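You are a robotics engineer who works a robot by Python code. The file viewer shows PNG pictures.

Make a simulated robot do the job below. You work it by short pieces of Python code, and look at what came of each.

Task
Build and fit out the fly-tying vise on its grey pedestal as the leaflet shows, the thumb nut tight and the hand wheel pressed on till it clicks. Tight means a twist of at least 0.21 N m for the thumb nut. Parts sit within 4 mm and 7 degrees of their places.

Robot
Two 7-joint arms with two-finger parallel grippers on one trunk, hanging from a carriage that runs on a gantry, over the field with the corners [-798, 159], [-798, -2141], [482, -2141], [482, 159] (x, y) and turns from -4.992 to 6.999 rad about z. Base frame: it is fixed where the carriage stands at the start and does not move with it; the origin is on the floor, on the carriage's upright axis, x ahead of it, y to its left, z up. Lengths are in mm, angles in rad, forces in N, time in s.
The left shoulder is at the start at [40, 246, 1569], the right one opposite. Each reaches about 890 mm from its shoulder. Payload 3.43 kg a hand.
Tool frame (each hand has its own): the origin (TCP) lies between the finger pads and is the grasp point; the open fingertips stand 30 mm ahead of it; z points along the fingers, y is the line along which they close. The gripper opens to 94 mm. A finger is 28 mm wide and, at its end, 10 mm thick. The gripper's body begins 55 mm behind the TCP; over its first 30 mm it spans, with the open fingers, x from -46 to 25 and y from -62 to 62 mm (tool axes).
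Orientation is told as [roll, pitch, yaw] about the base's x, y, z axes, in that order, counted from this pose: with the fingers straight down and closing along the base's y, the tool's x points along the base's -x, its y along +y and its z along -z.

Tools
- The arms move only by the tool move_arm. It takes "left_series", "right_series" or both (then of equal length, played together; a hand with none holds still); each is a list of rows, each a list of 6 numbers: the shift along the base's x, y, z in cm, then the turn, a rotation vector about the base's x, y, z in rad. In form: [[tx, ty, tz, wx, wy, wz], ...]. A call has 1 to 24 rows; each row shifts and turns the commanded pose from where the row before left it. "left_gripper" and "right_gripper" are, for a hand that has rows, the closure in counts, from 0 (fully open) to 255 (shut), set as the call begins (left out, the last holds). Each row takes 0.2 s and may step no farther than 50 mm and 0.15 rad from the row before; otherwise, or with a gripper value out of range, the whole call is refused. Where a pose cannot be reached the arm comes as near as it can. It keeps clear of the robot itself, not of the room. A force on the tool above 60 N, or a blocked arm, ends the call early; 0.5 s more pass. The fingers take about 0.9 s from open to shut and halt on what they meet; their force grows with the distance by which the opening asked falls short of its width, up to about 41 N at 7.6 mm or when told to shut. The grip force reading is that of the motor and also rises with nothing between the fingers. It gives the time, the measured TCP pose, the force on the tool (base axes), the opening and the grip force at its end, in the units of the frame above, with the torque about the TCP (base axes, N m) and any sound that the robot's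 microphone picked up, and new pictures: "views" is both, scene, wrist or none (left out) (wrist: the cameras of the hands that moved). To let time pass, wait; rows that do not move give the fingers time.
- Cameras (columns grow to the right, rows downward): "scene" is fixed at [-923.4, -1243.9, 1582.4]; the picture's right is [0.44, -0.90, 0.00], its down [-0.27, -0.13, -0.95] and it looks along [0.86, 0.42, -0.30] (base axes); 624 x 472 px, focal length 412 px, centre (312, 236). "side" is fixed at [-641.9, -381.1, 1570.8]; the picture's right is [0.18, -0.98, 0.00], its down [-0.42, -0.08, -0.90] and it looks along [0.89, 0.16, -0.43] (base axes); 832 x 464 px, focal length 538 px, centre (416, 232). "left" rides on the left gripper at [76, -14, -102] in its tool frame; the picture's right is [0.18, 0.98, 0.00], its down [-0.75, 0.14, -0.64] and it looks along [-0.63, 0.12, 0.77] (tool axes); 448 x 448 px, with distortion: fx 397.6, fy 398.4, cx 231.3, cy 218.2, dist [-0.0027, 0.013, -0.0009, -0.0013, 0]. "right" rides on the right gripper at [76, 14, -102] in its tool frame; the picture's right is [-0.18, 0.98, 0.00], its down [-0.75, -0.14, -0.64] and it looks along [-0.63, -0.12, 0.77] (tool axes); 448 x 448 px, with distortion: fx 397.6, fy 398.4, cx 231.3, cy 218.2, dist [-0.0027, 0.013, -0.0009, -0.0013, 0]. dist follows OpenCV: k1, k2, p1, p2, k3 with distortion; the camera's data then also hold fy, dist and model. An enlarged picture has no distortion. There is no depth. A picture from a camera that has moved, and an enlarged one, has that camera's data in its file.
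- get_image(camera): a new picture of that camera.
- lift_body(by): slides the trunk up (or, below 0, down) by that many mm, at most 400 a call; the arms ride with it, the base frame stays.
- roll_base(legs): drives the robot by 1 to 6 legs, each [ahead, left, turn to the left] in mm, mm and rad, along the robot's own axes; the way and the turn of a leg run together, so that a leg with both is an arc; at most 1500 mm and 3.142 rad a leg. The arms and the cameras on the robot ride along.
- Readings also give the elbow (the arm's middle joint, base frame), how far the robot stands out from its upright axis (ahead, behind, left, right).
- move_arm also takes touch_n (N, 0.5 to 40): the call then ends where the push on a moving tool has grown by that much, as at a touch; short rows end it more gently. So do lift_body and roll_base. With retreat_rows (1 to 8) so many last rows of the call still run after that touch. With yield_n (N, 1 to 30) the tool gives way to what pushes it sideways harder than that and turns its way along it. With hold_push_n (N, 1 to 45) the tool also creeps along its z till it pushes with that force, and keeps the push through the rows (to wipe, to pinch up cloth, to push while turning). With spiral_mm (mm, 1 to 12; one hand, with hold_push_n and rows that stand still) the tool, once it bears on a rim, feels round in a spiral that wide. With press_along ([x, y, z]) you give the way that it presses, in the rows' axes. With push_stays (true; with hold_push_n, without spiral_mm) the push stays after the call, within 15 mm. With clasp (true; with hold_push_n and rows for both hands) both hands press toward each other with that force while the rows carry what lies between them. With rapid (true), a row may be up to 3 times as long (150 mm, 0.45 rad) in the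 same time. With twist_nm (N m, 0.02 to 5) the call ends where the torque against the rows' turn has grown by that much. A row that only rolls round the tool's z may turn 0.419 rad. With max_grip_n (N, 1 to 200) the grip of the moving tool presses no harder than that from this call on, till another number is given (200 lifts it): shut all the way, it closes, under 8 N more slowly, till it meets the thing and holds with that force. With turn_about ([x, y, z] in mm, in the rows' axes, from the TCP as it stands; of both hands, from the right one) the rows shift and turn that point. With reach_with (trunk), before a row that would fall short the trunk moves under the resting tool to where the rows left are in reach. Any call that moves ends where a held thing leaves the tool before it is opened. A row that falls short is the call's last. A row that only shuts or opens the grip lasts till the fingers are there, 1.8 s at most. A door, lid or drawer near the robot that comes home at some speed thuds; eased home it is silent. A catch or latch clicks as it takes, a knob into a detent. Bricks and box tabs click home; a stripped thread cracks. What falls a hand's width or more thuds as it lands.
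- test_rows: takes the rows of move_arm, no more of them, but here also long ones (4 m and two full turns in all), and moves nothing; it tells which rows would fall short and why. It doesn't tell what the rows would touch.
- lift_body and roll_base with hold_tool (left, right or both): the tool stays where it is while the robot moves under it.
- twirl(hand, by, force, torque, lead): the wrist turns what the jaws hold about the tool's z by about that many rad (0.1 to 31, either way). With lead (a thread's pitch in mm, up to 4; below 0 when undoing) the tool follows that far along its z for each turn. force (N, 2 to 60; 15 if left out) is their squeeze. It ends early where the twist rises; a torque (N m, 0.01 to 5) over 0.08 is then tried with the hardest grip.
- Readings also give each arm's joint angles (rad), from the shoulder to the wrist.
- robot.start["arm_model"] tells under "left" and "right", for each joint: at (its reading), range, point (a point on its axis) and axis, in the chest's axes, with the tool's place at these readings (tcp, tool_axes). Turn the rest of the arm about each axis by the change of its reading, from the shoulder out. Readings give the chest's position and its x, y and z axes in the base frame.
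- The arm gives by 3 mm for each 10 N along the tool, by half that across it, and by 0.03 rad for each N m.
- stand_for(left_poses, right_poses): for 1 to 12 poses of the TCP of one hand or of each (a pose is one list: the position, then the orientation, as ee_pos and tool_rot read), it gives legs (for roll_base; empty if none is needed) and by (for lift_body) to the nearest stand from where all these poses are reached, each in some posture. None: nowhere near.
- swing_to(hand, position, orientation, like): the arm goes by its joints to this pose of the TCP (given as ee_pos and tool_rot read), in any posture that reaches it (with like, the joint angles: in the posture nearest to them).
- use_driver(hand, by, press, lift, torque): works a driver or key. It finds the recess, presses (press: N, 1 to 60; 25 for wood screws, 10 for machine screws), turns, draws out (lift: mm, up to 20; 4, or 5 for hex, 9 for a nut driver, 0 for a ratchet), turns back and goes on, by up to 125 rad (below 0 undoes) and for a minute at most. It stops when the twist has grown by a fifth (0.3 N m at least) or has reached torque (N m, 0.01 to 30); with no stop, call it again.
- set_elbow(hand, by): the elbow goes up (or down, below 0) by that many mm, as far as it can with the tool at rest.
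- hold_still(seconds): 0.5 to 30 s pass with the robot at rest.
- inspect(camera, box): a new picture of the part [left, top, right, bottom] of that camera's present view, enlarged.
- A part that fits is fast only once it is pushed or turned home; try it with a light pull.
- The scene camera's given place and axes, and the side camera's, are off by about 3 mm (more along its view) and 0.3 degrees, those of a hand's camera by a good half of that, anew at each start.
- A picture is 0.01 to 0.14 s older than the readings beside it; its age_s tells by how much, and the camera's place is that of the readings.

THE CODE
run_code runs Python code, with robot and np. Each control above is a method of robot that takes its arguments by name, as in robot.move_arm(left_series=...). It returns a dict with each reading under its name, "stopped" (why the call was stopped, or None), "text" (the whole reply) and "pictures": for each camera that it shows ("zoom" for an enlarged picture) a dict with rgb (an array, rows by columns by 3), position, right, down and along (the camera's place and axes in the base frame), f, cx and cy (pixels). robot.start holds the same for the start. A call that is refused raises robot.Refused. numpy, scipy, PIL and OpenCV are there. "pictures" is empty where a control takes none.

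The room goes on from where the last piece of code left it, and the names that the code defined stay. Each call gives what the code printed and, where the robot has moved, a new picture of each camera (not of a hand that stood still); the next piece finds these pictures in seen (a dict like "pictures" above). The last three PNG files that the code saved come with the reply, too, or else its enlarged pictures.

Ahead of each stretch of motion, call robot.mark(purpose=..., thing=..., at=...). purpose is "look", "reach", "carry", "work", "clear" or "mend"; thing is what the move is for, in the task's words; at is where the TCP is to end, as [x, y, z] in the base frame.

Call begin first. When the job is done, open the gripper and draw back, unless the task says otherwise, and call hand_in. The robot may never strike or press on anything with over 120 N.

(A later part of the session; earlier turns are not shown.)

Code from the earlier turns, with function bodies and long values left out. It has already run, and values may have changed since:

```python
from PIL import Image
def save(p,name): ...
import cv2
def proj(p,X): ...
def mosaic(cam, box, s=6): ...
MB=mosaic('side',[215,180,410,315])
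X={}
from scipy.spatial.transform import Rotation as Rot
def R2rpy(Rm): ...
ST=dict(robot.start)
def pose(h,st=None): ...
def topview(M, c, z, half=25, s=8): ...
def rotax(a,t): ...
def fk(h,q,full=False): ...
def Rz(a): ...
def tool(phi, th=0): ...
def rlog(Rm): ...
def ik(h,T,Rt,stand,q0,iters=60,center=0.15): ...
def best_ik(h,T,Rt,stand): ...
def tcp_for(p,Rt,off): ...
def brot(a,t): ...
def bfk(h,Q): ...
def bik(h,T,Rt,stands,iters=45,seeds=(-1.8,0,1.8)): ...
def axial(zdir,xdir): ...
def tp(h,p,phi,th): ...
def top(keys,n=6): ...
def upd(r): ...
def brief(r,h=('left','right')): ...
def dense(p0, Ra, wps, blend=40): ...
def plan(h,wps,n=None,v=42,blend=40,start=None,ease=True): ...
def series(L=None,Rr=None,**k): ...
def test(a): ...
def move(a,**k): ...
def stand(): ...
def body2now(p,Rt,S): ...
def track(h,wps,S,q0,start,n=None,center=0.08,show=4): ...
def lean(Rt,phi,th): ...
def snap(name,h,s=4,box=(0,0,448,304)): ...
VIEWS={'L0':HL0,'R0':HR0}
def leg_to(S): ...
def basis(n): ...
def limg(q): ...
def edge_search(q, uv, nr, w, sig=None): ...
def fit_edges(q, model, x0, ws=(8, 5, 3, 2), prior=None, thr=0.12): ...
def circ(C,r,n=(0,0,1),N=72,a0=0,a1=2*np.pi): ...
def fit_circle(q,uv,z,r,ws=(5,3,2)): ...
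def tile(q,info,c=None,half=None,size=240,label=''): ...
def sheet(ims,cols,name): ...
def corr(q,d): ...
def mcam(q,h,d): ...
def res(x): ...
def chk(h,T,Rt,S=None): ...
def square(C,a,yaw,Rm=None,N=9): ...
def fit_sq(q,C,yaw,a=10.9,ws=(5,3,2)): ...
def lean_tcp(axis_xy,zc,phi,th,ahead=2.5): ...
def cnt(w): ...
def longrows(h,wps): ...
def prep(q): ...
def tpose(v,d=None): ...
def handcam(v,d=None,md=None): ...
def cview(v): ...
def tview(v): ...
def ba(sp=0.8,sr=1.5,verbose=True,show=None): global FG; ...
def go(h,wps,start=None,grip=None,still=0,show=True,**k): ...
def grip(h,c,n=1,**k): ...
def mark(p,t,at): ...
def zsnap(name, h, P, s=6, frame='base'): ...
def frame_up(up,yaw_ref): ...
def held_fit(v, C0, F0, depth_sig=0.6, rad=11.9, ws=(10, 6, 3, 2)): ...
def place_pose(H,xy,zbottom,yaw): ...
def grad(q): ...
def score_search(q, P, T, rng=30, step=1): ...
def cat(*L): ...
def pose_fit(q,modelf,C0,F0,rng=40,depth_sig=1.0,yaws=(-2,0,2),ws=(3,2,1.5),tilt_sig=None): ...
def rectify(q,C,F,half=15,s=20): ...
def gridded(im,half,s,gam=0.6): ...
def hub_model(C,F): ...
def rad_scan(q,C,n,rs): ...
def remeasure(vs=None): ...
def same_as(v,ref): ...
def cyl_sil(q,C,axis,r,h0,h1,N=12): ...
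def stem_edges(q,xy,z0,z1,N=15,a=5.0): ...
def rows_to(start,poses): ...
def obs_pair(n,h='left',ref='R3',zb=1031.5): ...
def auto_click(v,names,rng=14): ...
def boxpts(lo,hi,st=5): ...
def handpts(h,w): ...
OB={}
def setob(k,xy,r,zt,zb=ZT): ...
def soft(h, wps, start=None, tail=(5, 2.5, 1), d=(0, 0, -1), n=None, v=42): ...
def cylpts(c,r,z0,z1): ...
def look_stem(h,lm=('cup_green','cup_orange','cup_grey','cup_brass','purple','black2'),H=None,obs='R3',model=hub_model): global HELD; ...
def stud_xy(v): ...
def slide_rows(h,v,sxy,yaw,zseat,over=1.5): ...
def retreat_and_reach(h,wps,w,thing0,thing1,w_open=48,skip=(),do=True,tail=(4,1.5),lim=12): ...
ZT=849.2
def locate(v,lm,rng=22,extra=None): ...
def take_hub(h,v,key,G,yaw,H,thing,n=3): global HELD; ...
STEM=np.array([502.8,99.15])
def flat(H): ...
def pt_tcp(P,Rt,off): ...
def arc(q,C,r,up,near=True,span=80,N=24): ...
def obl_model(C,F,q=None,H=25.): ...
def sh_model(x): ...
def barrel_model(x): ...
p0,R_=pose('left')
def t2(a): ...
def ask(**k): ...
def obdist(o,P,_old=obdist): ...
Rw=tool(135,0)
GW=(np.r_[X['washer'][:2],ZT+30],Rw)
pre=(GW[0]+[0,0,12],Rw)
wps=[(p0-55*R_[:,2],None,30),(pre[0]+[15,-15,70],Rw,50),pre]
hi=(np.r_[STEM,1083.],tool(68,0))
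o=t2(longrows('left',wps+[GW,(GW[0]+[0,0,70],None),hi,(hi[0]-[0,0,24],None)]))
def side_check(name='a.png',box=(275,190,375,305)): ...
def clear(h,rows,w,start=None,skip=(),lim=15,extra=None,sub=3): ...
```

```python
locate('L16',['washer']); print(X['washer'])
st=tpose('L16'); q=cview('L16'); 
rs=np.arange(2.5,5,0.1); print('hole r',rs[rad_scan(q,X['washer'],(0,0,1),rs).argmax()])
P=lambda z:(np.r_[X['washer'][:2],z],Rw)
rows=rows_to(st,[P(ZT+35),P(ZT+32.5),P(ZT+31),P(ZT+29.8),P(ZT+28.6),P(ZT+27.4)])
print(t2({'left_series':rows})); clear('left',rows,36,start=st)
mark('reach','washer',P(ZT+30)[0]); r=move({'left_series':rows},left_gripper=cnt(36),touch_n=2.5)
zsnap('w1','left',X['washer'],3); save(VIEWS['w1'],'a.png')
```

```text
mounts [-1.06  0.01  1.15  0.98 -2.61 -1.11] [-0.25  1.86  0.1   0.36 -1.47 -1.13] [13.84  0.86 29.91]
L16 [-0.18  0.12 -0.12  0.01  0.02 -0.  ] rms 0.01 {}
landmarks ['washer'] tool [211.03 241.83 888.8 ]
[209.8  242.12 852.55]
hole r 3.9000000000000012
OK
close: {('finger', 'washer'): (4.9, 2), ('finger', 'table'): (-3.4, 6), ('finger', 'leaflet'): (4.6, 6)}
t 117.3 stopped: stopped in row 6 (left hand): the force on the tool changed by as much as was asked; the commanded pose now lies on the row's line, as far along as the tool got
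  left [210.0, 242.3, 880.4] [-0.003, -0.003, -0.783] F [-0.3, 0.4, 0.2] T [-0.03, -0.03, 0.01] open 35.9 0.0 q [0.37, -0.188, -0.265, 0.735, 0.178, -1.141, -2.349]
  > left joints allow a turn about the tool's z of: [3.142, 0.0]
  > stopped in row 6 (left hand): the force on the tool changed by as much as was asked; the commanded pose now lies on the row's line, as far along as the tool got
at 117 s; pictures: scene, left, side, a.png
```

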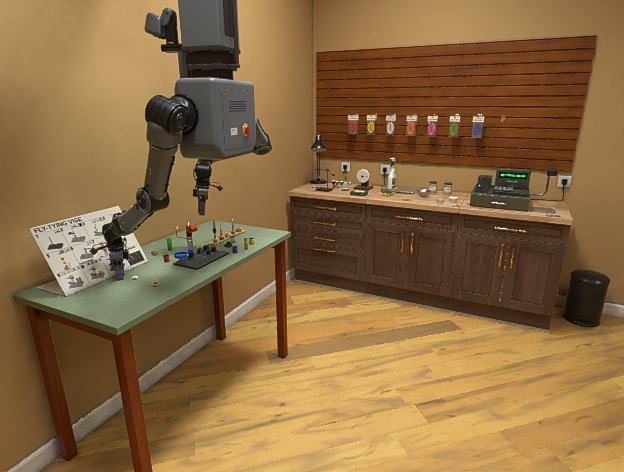

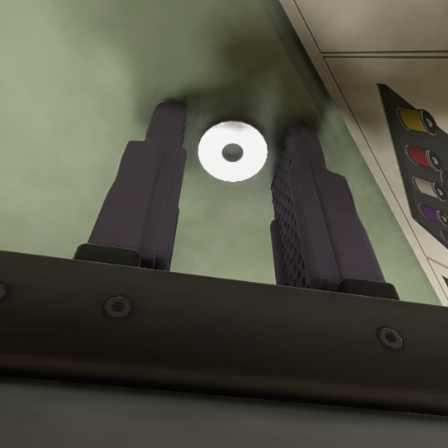

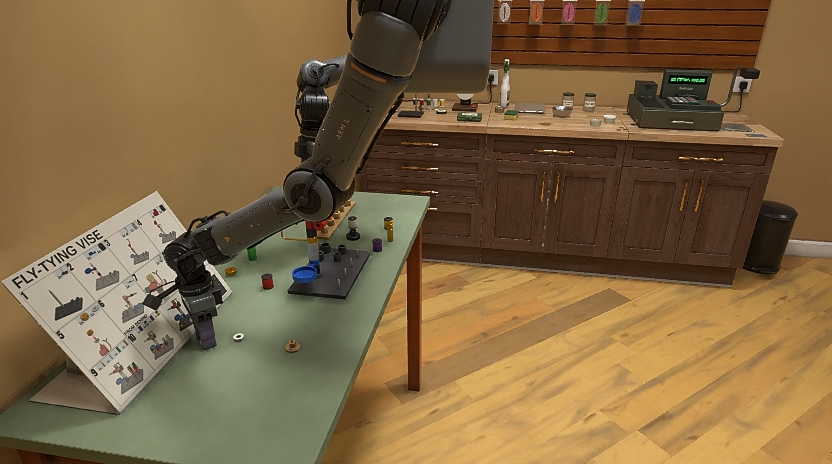

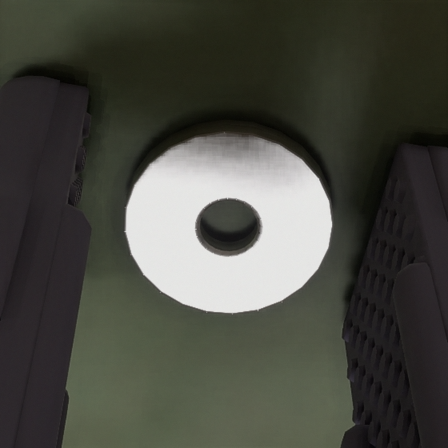

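```python
def disc_fit(v,C0,up,radii,rng=25,depth_sig=2,ws=(3,2,1.5)):
    F0=frame_up(up,[1,0,0] if abs(up[0])<0.9 else [0,1,0])
    return pose_fit(tview(v),lambda C,F:cat(*[circ(C,r,F[:,2],60) for r in radii]),np.array(C0,float),F0,rng=rng,depth_sig=depth_sig,yaws=(0,),ws=ws)
q=cview('L16'); x,i1=fit_edges(q,lambda x:circ(X['washer']+[x[0],x[1],0],x[2]),[0,0,13],(3,2)); print(x)
C,F,info=disc_fit('w1',[0,0,28],[0,0,-1],[x[2]]); print(C,info['inl']); RW=x[2]
t,Rm=tpose('w1'); print(Rm.T@(X['washer']-t))
q=tview('w1'); xx,i2=fit_edges(q,lambda x:arc(q,C+[0,0,x[0]],RW,[0,0,-1],True,50),[2.5],(5,3,2)); print('thickness',xx,i2['inl'])
sheet([tile(q,dict(mod=np.vstack([info['mod'],i2['mod']])),size=600)],1,'a.png')
```

```text
[ 0.02 -0.04 12.64]
[ 0.39  0.31 26.64] 0.9833333333333333
[-0.03  0.28 27.53]
thickness [3.32] 1.0
at 117 s; pictures: a.png
```

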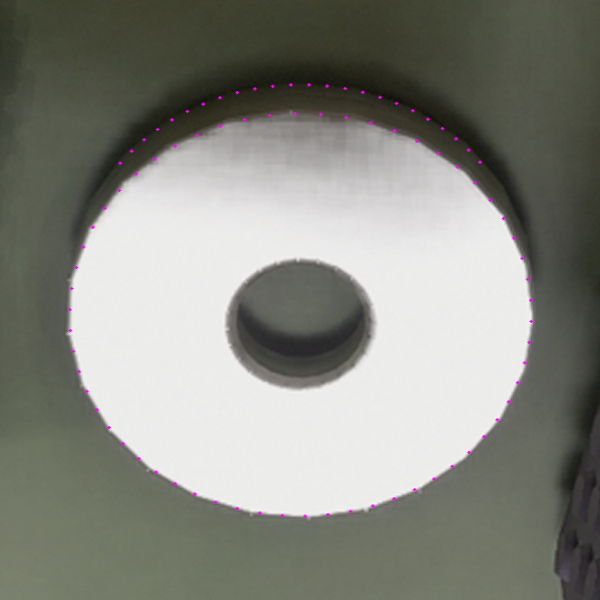

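```python
grip('left',255); zsnap('w2','left',[0,0,27.3],4,'tool')
C,F,info=disc_fit('w2',[0,0,27.3],[0,0,-1],[RW,4.0],depth_sig=0.3); print(C,info['inl']); sheet([tile(VIEWS['w2'],info,size=500)],1,'a.png')
OB.pop('washer'); st=tpose('w2'); Rs=tool(68,0); hi=(np.r_[STEM,1049+4+2.8]-Rs@C,Rs)
wps=[(st[0]+[0,-8,70],None,50),(hi[0]+[-50,10,20],hi[1],30),hi]
rows=soft('left',wps,start=st,tail=(3,1.2),v=38); print(t2({'left_series':rows})); m=clear('left',rows,26,start=st,lim=25); print(t2(longrows('left',wps+[(hi[0]-[0,0,24],None)])))
```

```text
t 118.0 stopped: None
  left [210.0, 242.4, 880.4] [-0.003, -0.003, -0.783] F [-0.2, 0.1, -0.5] T [0.0, 0.01, 0.01] open 24.5 41.1 q [0.37, -0.188, -0.265, 0.735, 0.178, -1.14, -2.349]
  > left joints allow a turn about the tool's z of: [3.142, 0.0]
[ 0.25 -0.15 26.71] 0.8
OK
close: {('finger', 'table'): (6.1, 1), ('finger', 'leaflet'): (13.1, 1), ('body', 'leaflet'): (24.6, 1), ('finger', 'stem'): (10.5, 17), ('finger', 'stack'): (21.5, 17), ('finger', 'barrel'): (21.7, 17)}
OK
at 118 s; pictures: scene, left, side, a.png
```

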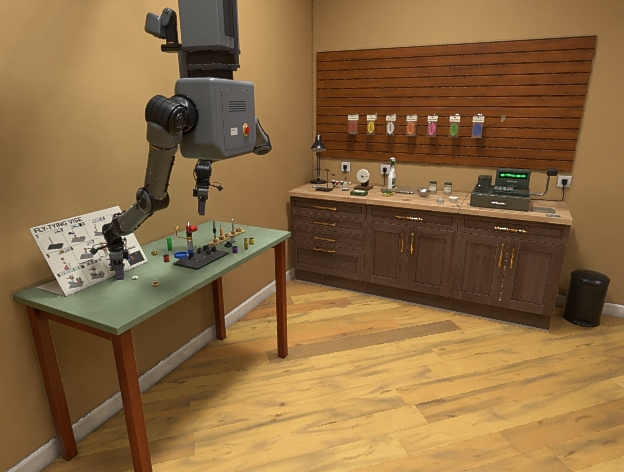

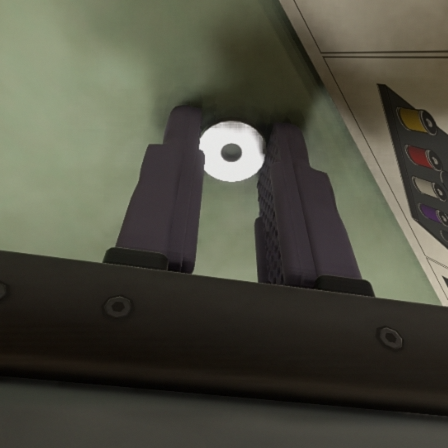

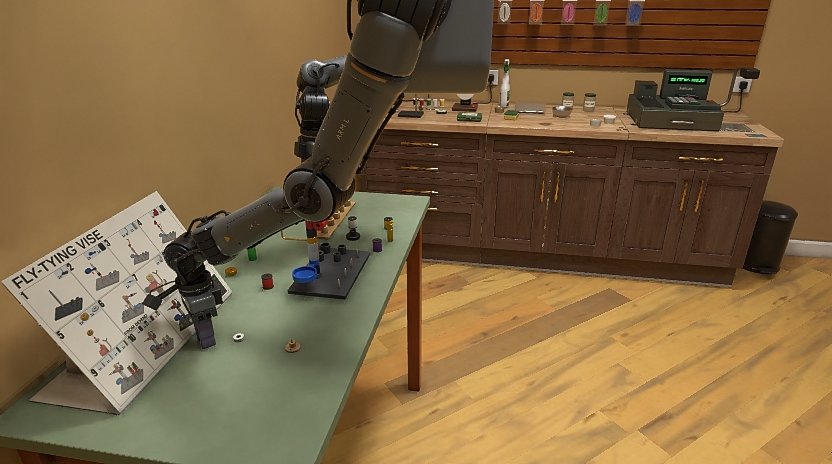

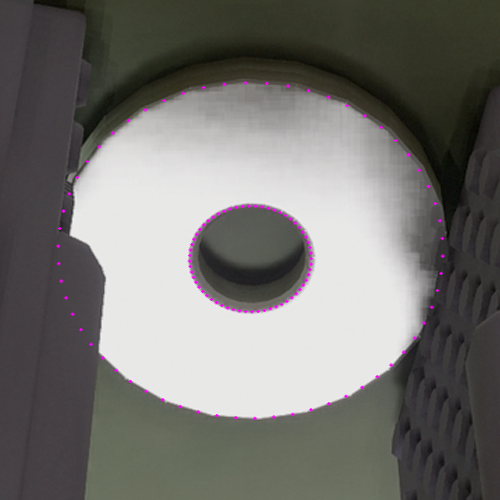

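```python
mark('carry','washer',hi[0]); move({'left_series':rows})
snap('L17','left'); save(VIEWS['L17'],'a.png'); snap('L17z','left',6,(160,50,305,195))
```

```text
t 124.3 stopped: None
  left [501.4, 99.5, 1084.1] [0.0, 0.003, -1.955] F [0.0, 0.0, -0.6] T [-0.02, -0.01, 0.01] open 24.5 41.1 q [1.196, -0.414, -1.864, 1.161, -1.307, -0.262, -0.513]
  > left joints allow a turn about the tool's z of: [2.443, -3.665]
at 124 s; pictures: scene, left, side, a.png
```

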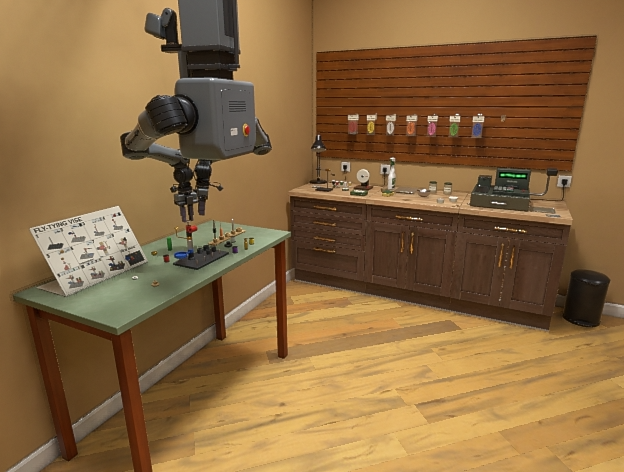

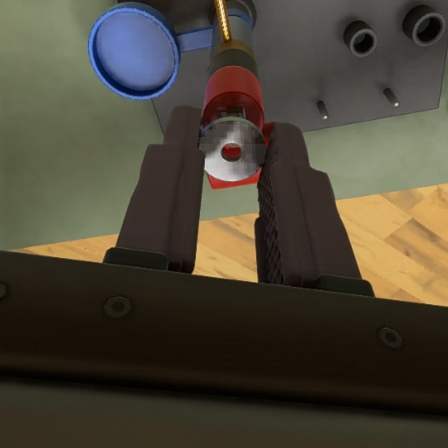

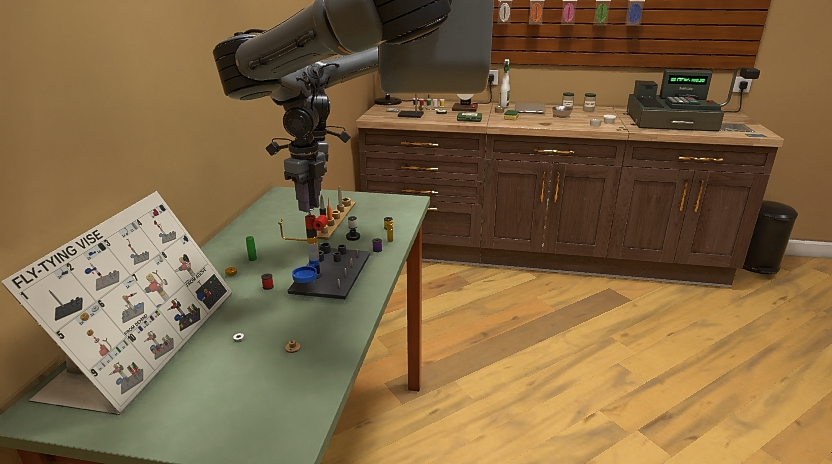

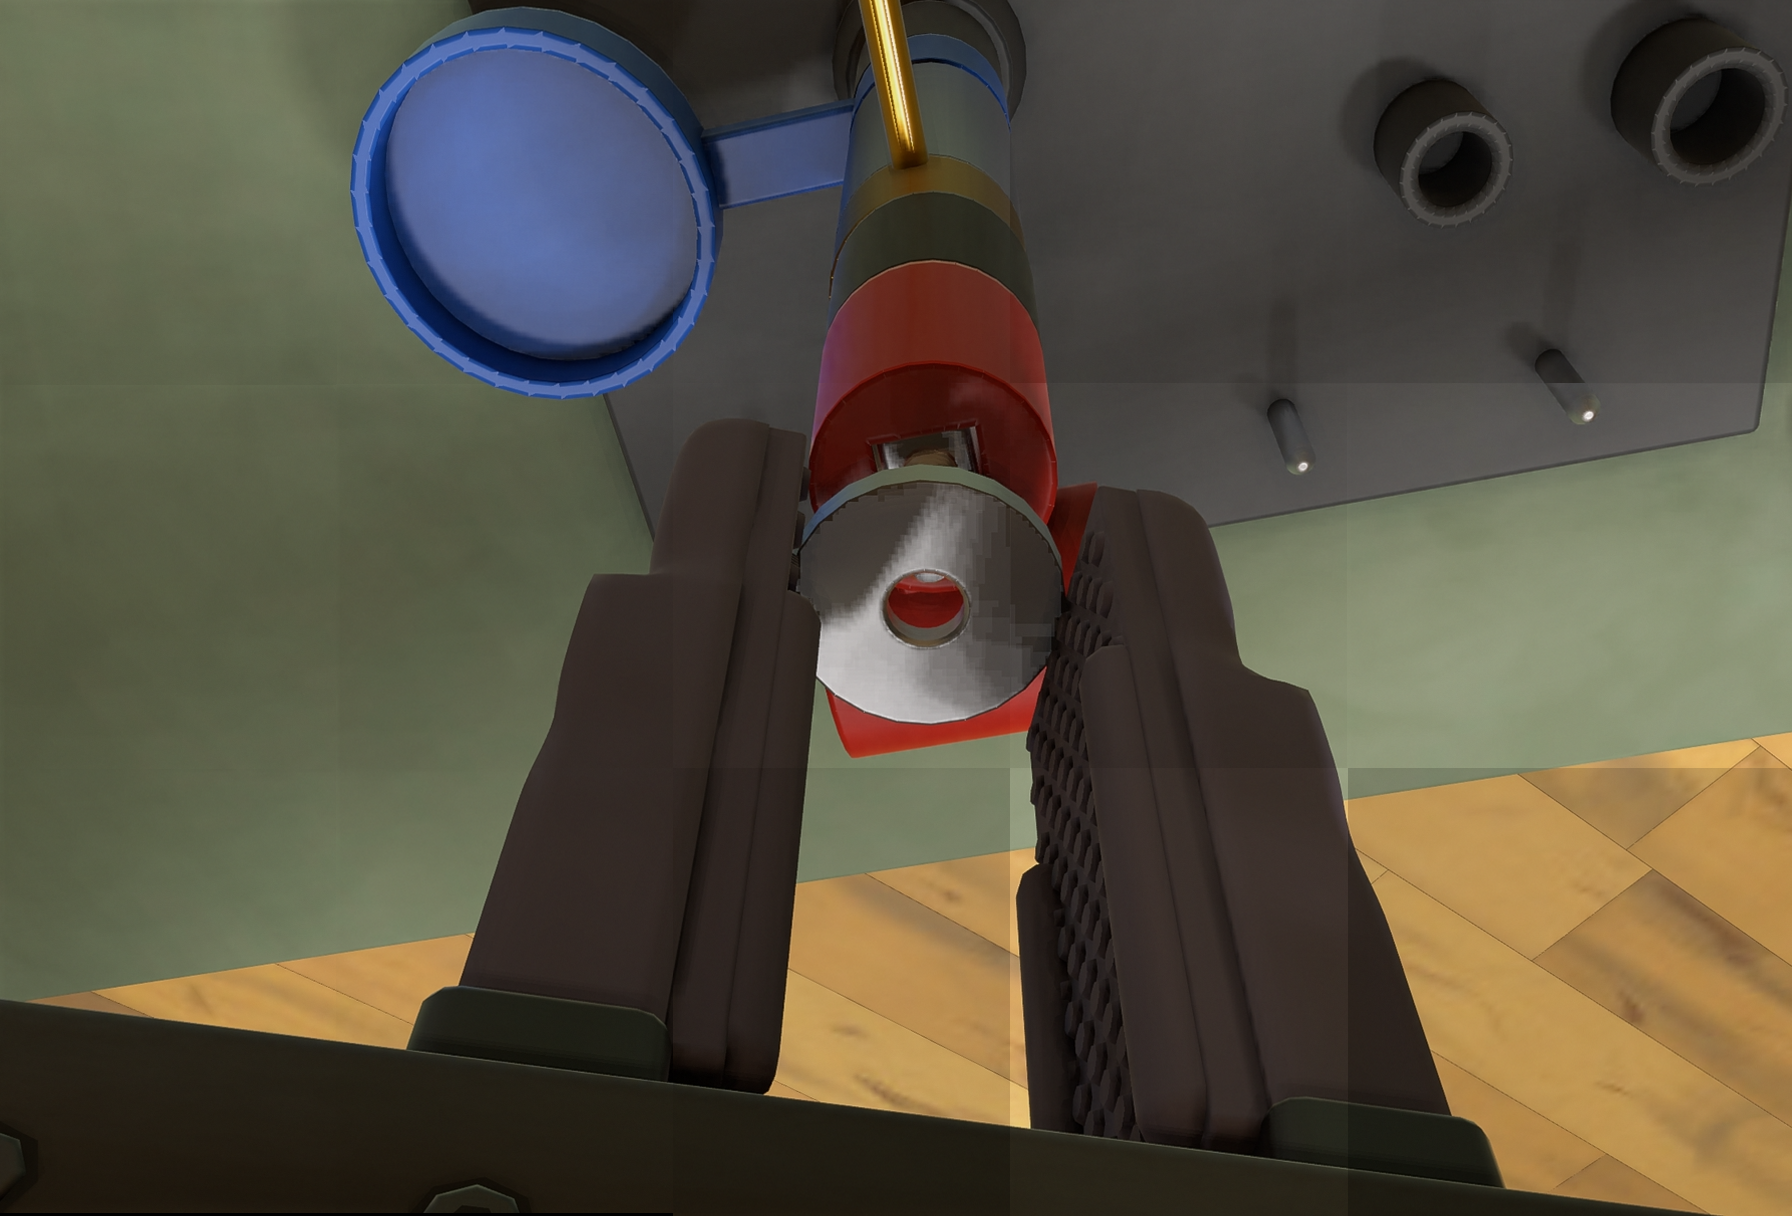

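```python
locate('L17',['cup_grey','cup_orange'],extra=dict(pin3=(1303,466),pin4=(1588,415),c_fr=(1757,431)))
C,F,info=disc_fit('L17z',C,[0,0,-1],[12.95,4.1,3.5],depth_sig=0.3,rng=6); print(C,info['inl'])
t,Rm=tpose('L17'); print('washer top',t+Rm@C)
q=same_as('L17z','L17'); x,i2=fit_edges(q,lambda x:cat(arc(q,np.r_[STEM+x[:2],1030.7],12.97,[0,0,1],True,85,40),arc(q,np.r_[STEM+x[:2],1002.7],12.97,[0,0,1],True,60,20)),[0,0],(8,5,3,2)); print('hub',STEM+x,i2['inl'])
m=np.vstack([info['mod'],i2['mod'],proj(q,circ(np.r_[STEM,1048.65],2.0,N=24)[0]),proj(q,arc(q,np.r_[STEM,1028.3],3,[0,0,1])[0])])
sheet([tile(q,dict(mod=m),size=1000,c=(430,470),half=330)],1,'a.png')
```

```text
mounts [-1.08  0.02  1.17  1.09 -2.56 -1.1 ] [-0.27  1.85  0.13  0.36 -1.49 -1.17] [13.83  0.86 29.91]
L17 [ 0.1  -0.28 -0.23  0.01  0.17 -0.25] rms 0.75 {}
landmarks ['cup_grey', 'cup_orange', 'pin3', 'pin4', 'c_fr'] tool [ 501.87   98.6  1084.09]
[-0.64  0.15 28.54] 0.6944444444444444
washer top [ 501.77   98.02 1055.55]
hub [502.57  98.53] 0.7166666666666667
at 124 s; pictures: a.png
```

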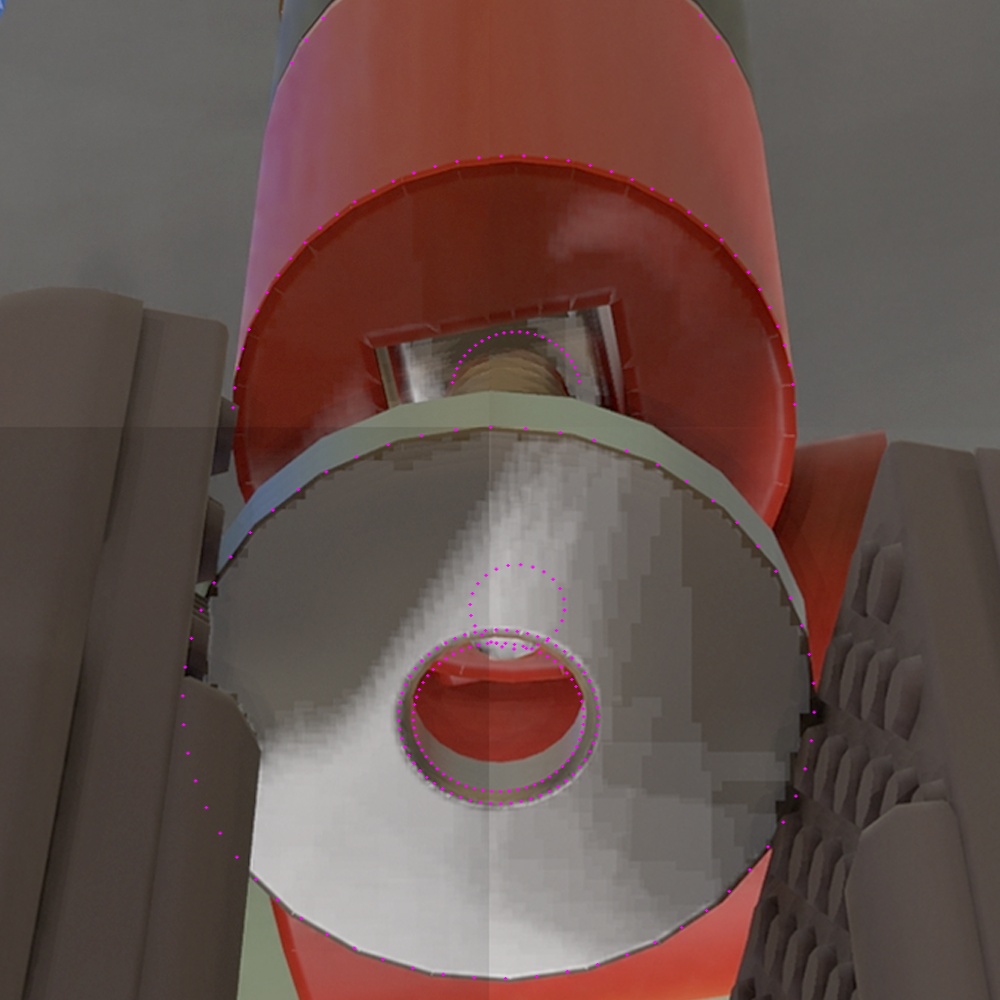

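```python
st=tpose('L17'); Cw=np.array([-0.08,0,27.4]); sx=np.array([502.3,98.6]); Rs=st[1]
P=lambda z:(np.r_[sx,z+2.8]-Rs@Cw,Rs)
rows=rows_to(st,[P(z) for z in(1051.5,1049,1046,1041,1036,1033,1031,1029.7,1028.7)]); o=t2({'left_series':rows}); print(o,rows[0])
assert o=='OK'
mark('carry','washer',P(1030.7)[0]); r=move({'left_series':rows},touch_n=3)
zsnap('w3','left',[0,0,27.3],3,'tool'); save(VIEWS['w3'],'a.png')
```

```text
OK [0.04590417183669047, 0.0008044407919712171, -0.2390665674798811, 0.0, 0.0, 0.0]
t 126.0 stopped: stopped in row 6 (left hand): the force on the tool changed by as much as was asked; the commanded pose now lies on the row's line, as far along as the tool got
  left [502.7, 97.8, 1068.0] [0.0, 0.003, -1.955] F [0.4, 0.2, 0.9] T [0.0, 0.02, -0.02] open 24.5 41.3 q [1.119, -0.408, -1.827, 1.1, -1.318, -0.339, -0.583]
  > left joints allow a turn about the tool's z of: [2.443, -3.665]
  > stopped in row 6 (left hand): the force on the tool changed by as much as was asked; the commanded pose now lies on the row's line, as far along as the tool got
at 126 s; pictures: scene, left, side, a.png
```

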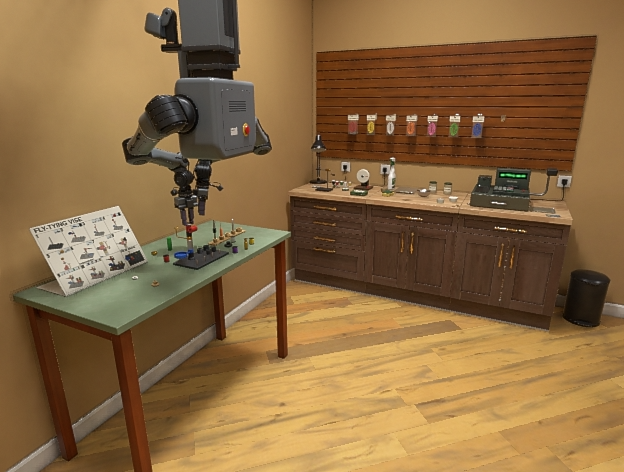

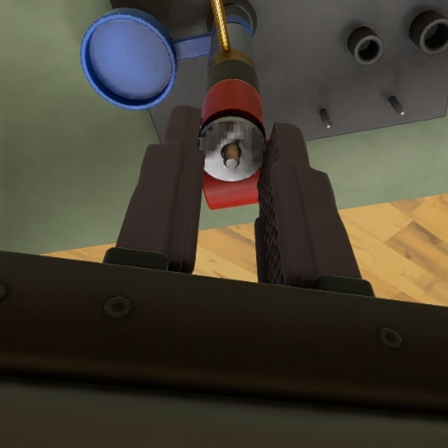

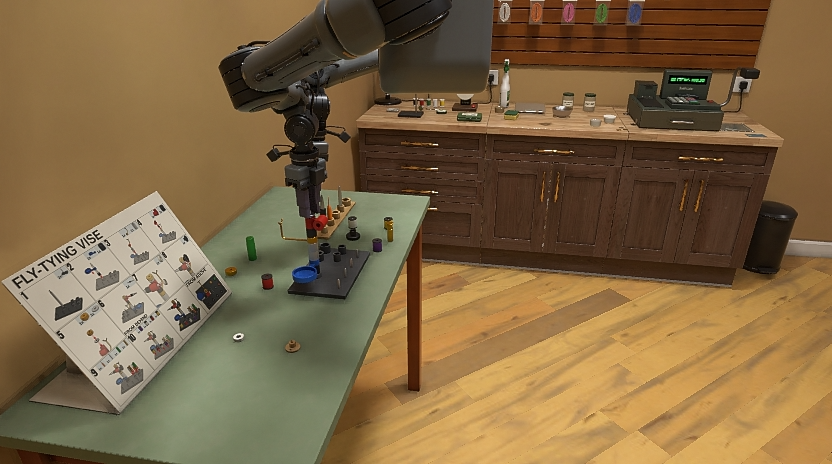

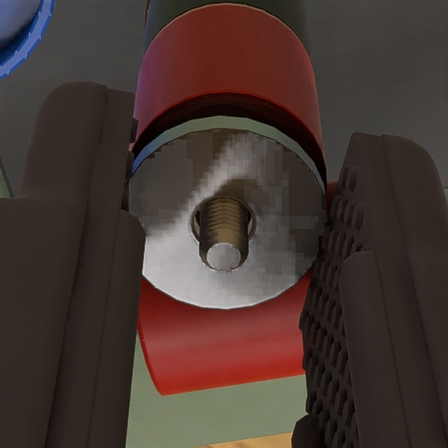

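```python
zsnap('w4','left',[0,0,24],6,'tool'); q=tview('w4'); t,Rm=tpose('w4')
C,F,info=disc_fit('w4',Cw,[0,0,-1],[12.85],depth_sig=0.05,rng=8); print('washer',C,info['inl'])
P0=Rm.T@(np.r_[STEM,1048.65]-t); Cs,F,i2=disc_fit('w4',P0,[0,0,-1],[2.0],depth_sig=0.05,rng=30); print('stud',P0,Cs,i2['inl'],'base offset',Rm@(Cs-C))
sheet([tile(q,dict(mod=np.vstack([info['mod'],i2['mod']])),size=700)],1,'a.png')
```

```text
washer [-0.44 -0.01 28.25] 0.7166666666666667
stud [ 0.87 -0.16 18.92] [ 0.52 -0.12 18.92] 0.9166666666666666 base offset [0.25 0.9  9.33]
at 126 s; pictures: a.png
```

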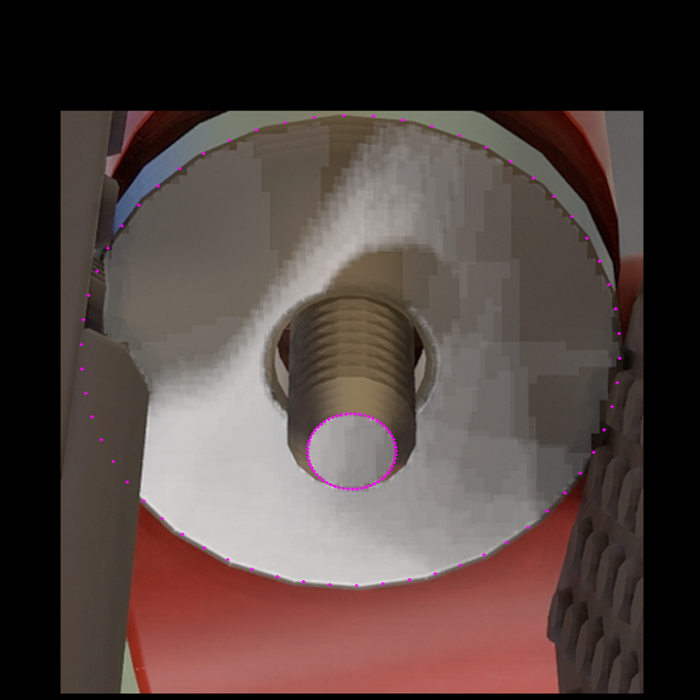

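```python
rows=[[0.015,0.04,-0.1,0,0,0],[0,0,-0.25,0,0,0],[0,0,-0.2,0,0,0],[0,0,-0.15,0,0,0],[0,0,-0.1,0,0,0]]
mark('carry','washer',P(1030.7)[0]); r=move({'left_series':rows},touch_n=4)
zsnap('w5','left',[0,0,27.3],3,'tool'); save(VIEWS['w5'],'a.png')
```

```text
t 127.7 stopped: stopped in row 5 (left hand): the force on the tool changed by as much as was asked; the commanded pose now lies on the row's line, as far along as the tool got
  left [501.2, 99.3, 1062.1] [0.0, 0.003, -1.955] F [0.5, 0.5, 0.1] T [-0.02, 0.01, -0.03] open 24.5 41.1 q [1.089, -0.41, -1.813, 1.07, -1.318, -0.367, -0.616]
  > left joints allow a turn about the tool's z of: [2.269, -3.665]
  > stopped in row 5 (left hand): the force on the tool changed by as much as was asked; the commanded pose now lies on the row's line, as far along as the tool got
at 128 s; pictures: scene, left, side, a.png
```

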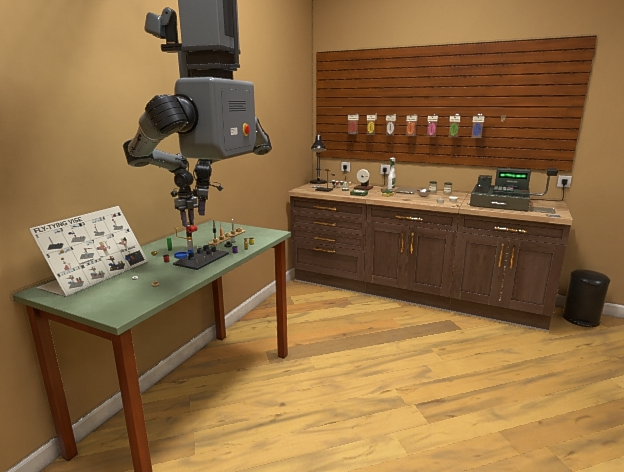

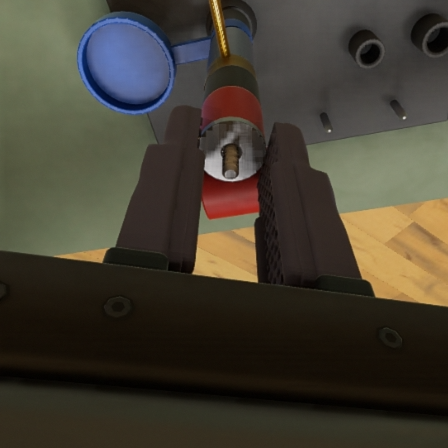

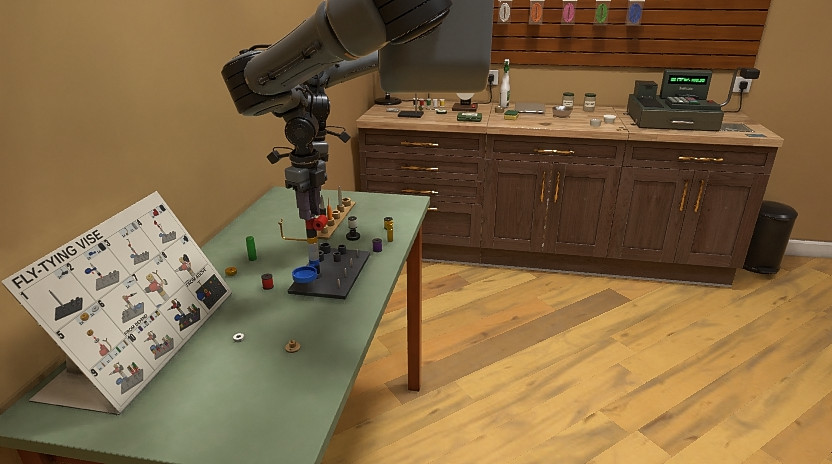

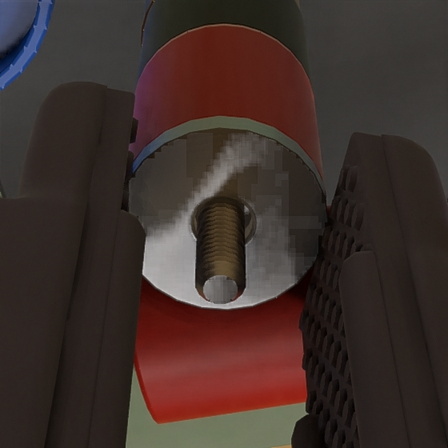

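```python
setob('stack',STEM,13,1034)
p0,R_=pose('left'); restL=(np.array([285,-70,1060.]),tool(218,-50))
wl=[(p0+[0,0,38],None,15),(np.array([400,70,1110.]),lean(tool(130,0),40,15),90),restL]
rl=plan('left',wl,v=46); print(len(rl),t2({'left_series':rl})); clear('left',rl,42)
Rn=tool(-45,0); GN=(np.r_[X['nut'][:2],ZT+3+30],Rn); pre=(GN[0]+[0,0,25],Rn)
wr=[(pre[0]+[40,-5,120],Rn,80),pre]
rr=soft('right',wr,tail=(4,1.5),n=len(rl)-2-6); rr=[[0.]*6]*6+rr; a={'left_series':rl,'right_series':rr}; print(t2(a)); clear('right',rr,50,lim=25)
print(X['nut'])
```

```text
23 OK
close: {('finger', 'stack'): (8.4, 1), ('finger', 'barrel'): (8.7, 1)}
OK
close: {('finger', 'nut'): (15.8, 23), ('body', 'leaflet'): (22.9, 23)}
[490.01 330.81 865.34]
at 128 s; pictures: scene, side
```

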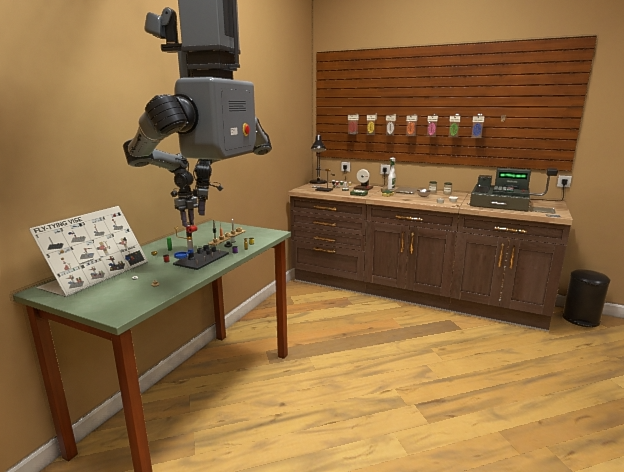

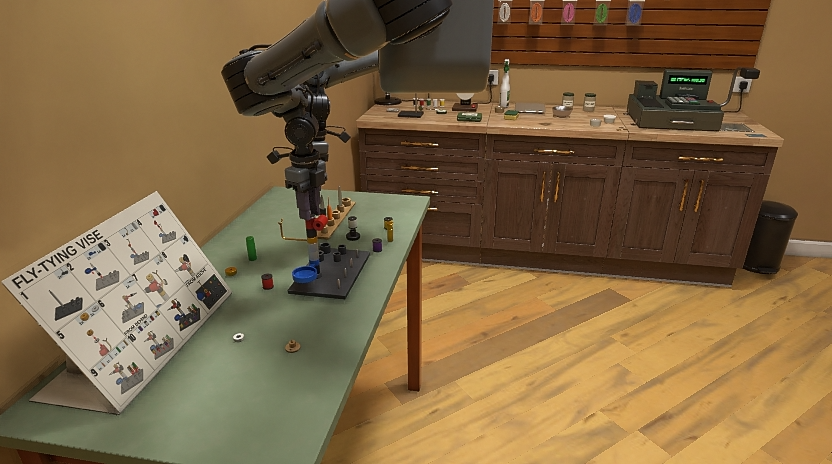

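```python
mark('clear','washer',wl[0][0]); grip('left',cnt(42))
mark('reach','thumb nut',pre[0]); move(a,right_gripper=cnt(50),left_gripper=cnt(42))
print(ST['right_elbow'],ST['left_elbow'])
snap('R18','right'); save(VIEWS['R18'],'a.png'); snap('L18','left'); save(VIEWS['L18'],'b.png')
```

```text
t 128.2 stopped: None
  left [501.1, 99.4, 1062.0] [0.0, 0.003, -1.955] F [-0.1, 0.1, 0.6] T [0.0, -0.02, 0.0] open 41.6 0.0 q [1.089, -0.41, -1.813, 1.07, -1.318, -0.367, -0.616]
  > left joints allow a turn about the tool's z of: [2.269, -3.665]
t 133.3 stopped: None
  left [284.7, -69.8, 1060.0] [0.003, -0.876, 0.663] F [-0.6, -0.4, -0.7] T [0.01, 0.0, 0.02] open 41.6 0.0 q [0.326, 0.922, -1.878, 2.18, 0.515, -0.449, 0.309]
  right [489.9, 330.1, 910.4] [-0.002, 0.004, 2.36] F [0.1, -0.1, 0.1] T [-0.02, 0.02, -0.01] open 50.5 0.1 q [0.846, 0.197, -1.227, 0.464, -0.962, -0.422, 0.941]
  > left joints allow a turn about the tool's z of: [3.491, -2.793]
  > right joints allow a turn about the tool's z of: [6.109, -4.887]
[595.0, 114.5, 1331.1] [-147.1, -198.6, 1325.3]
at 133 s; pictures: scene, right, left, side, a.png, b.png
```

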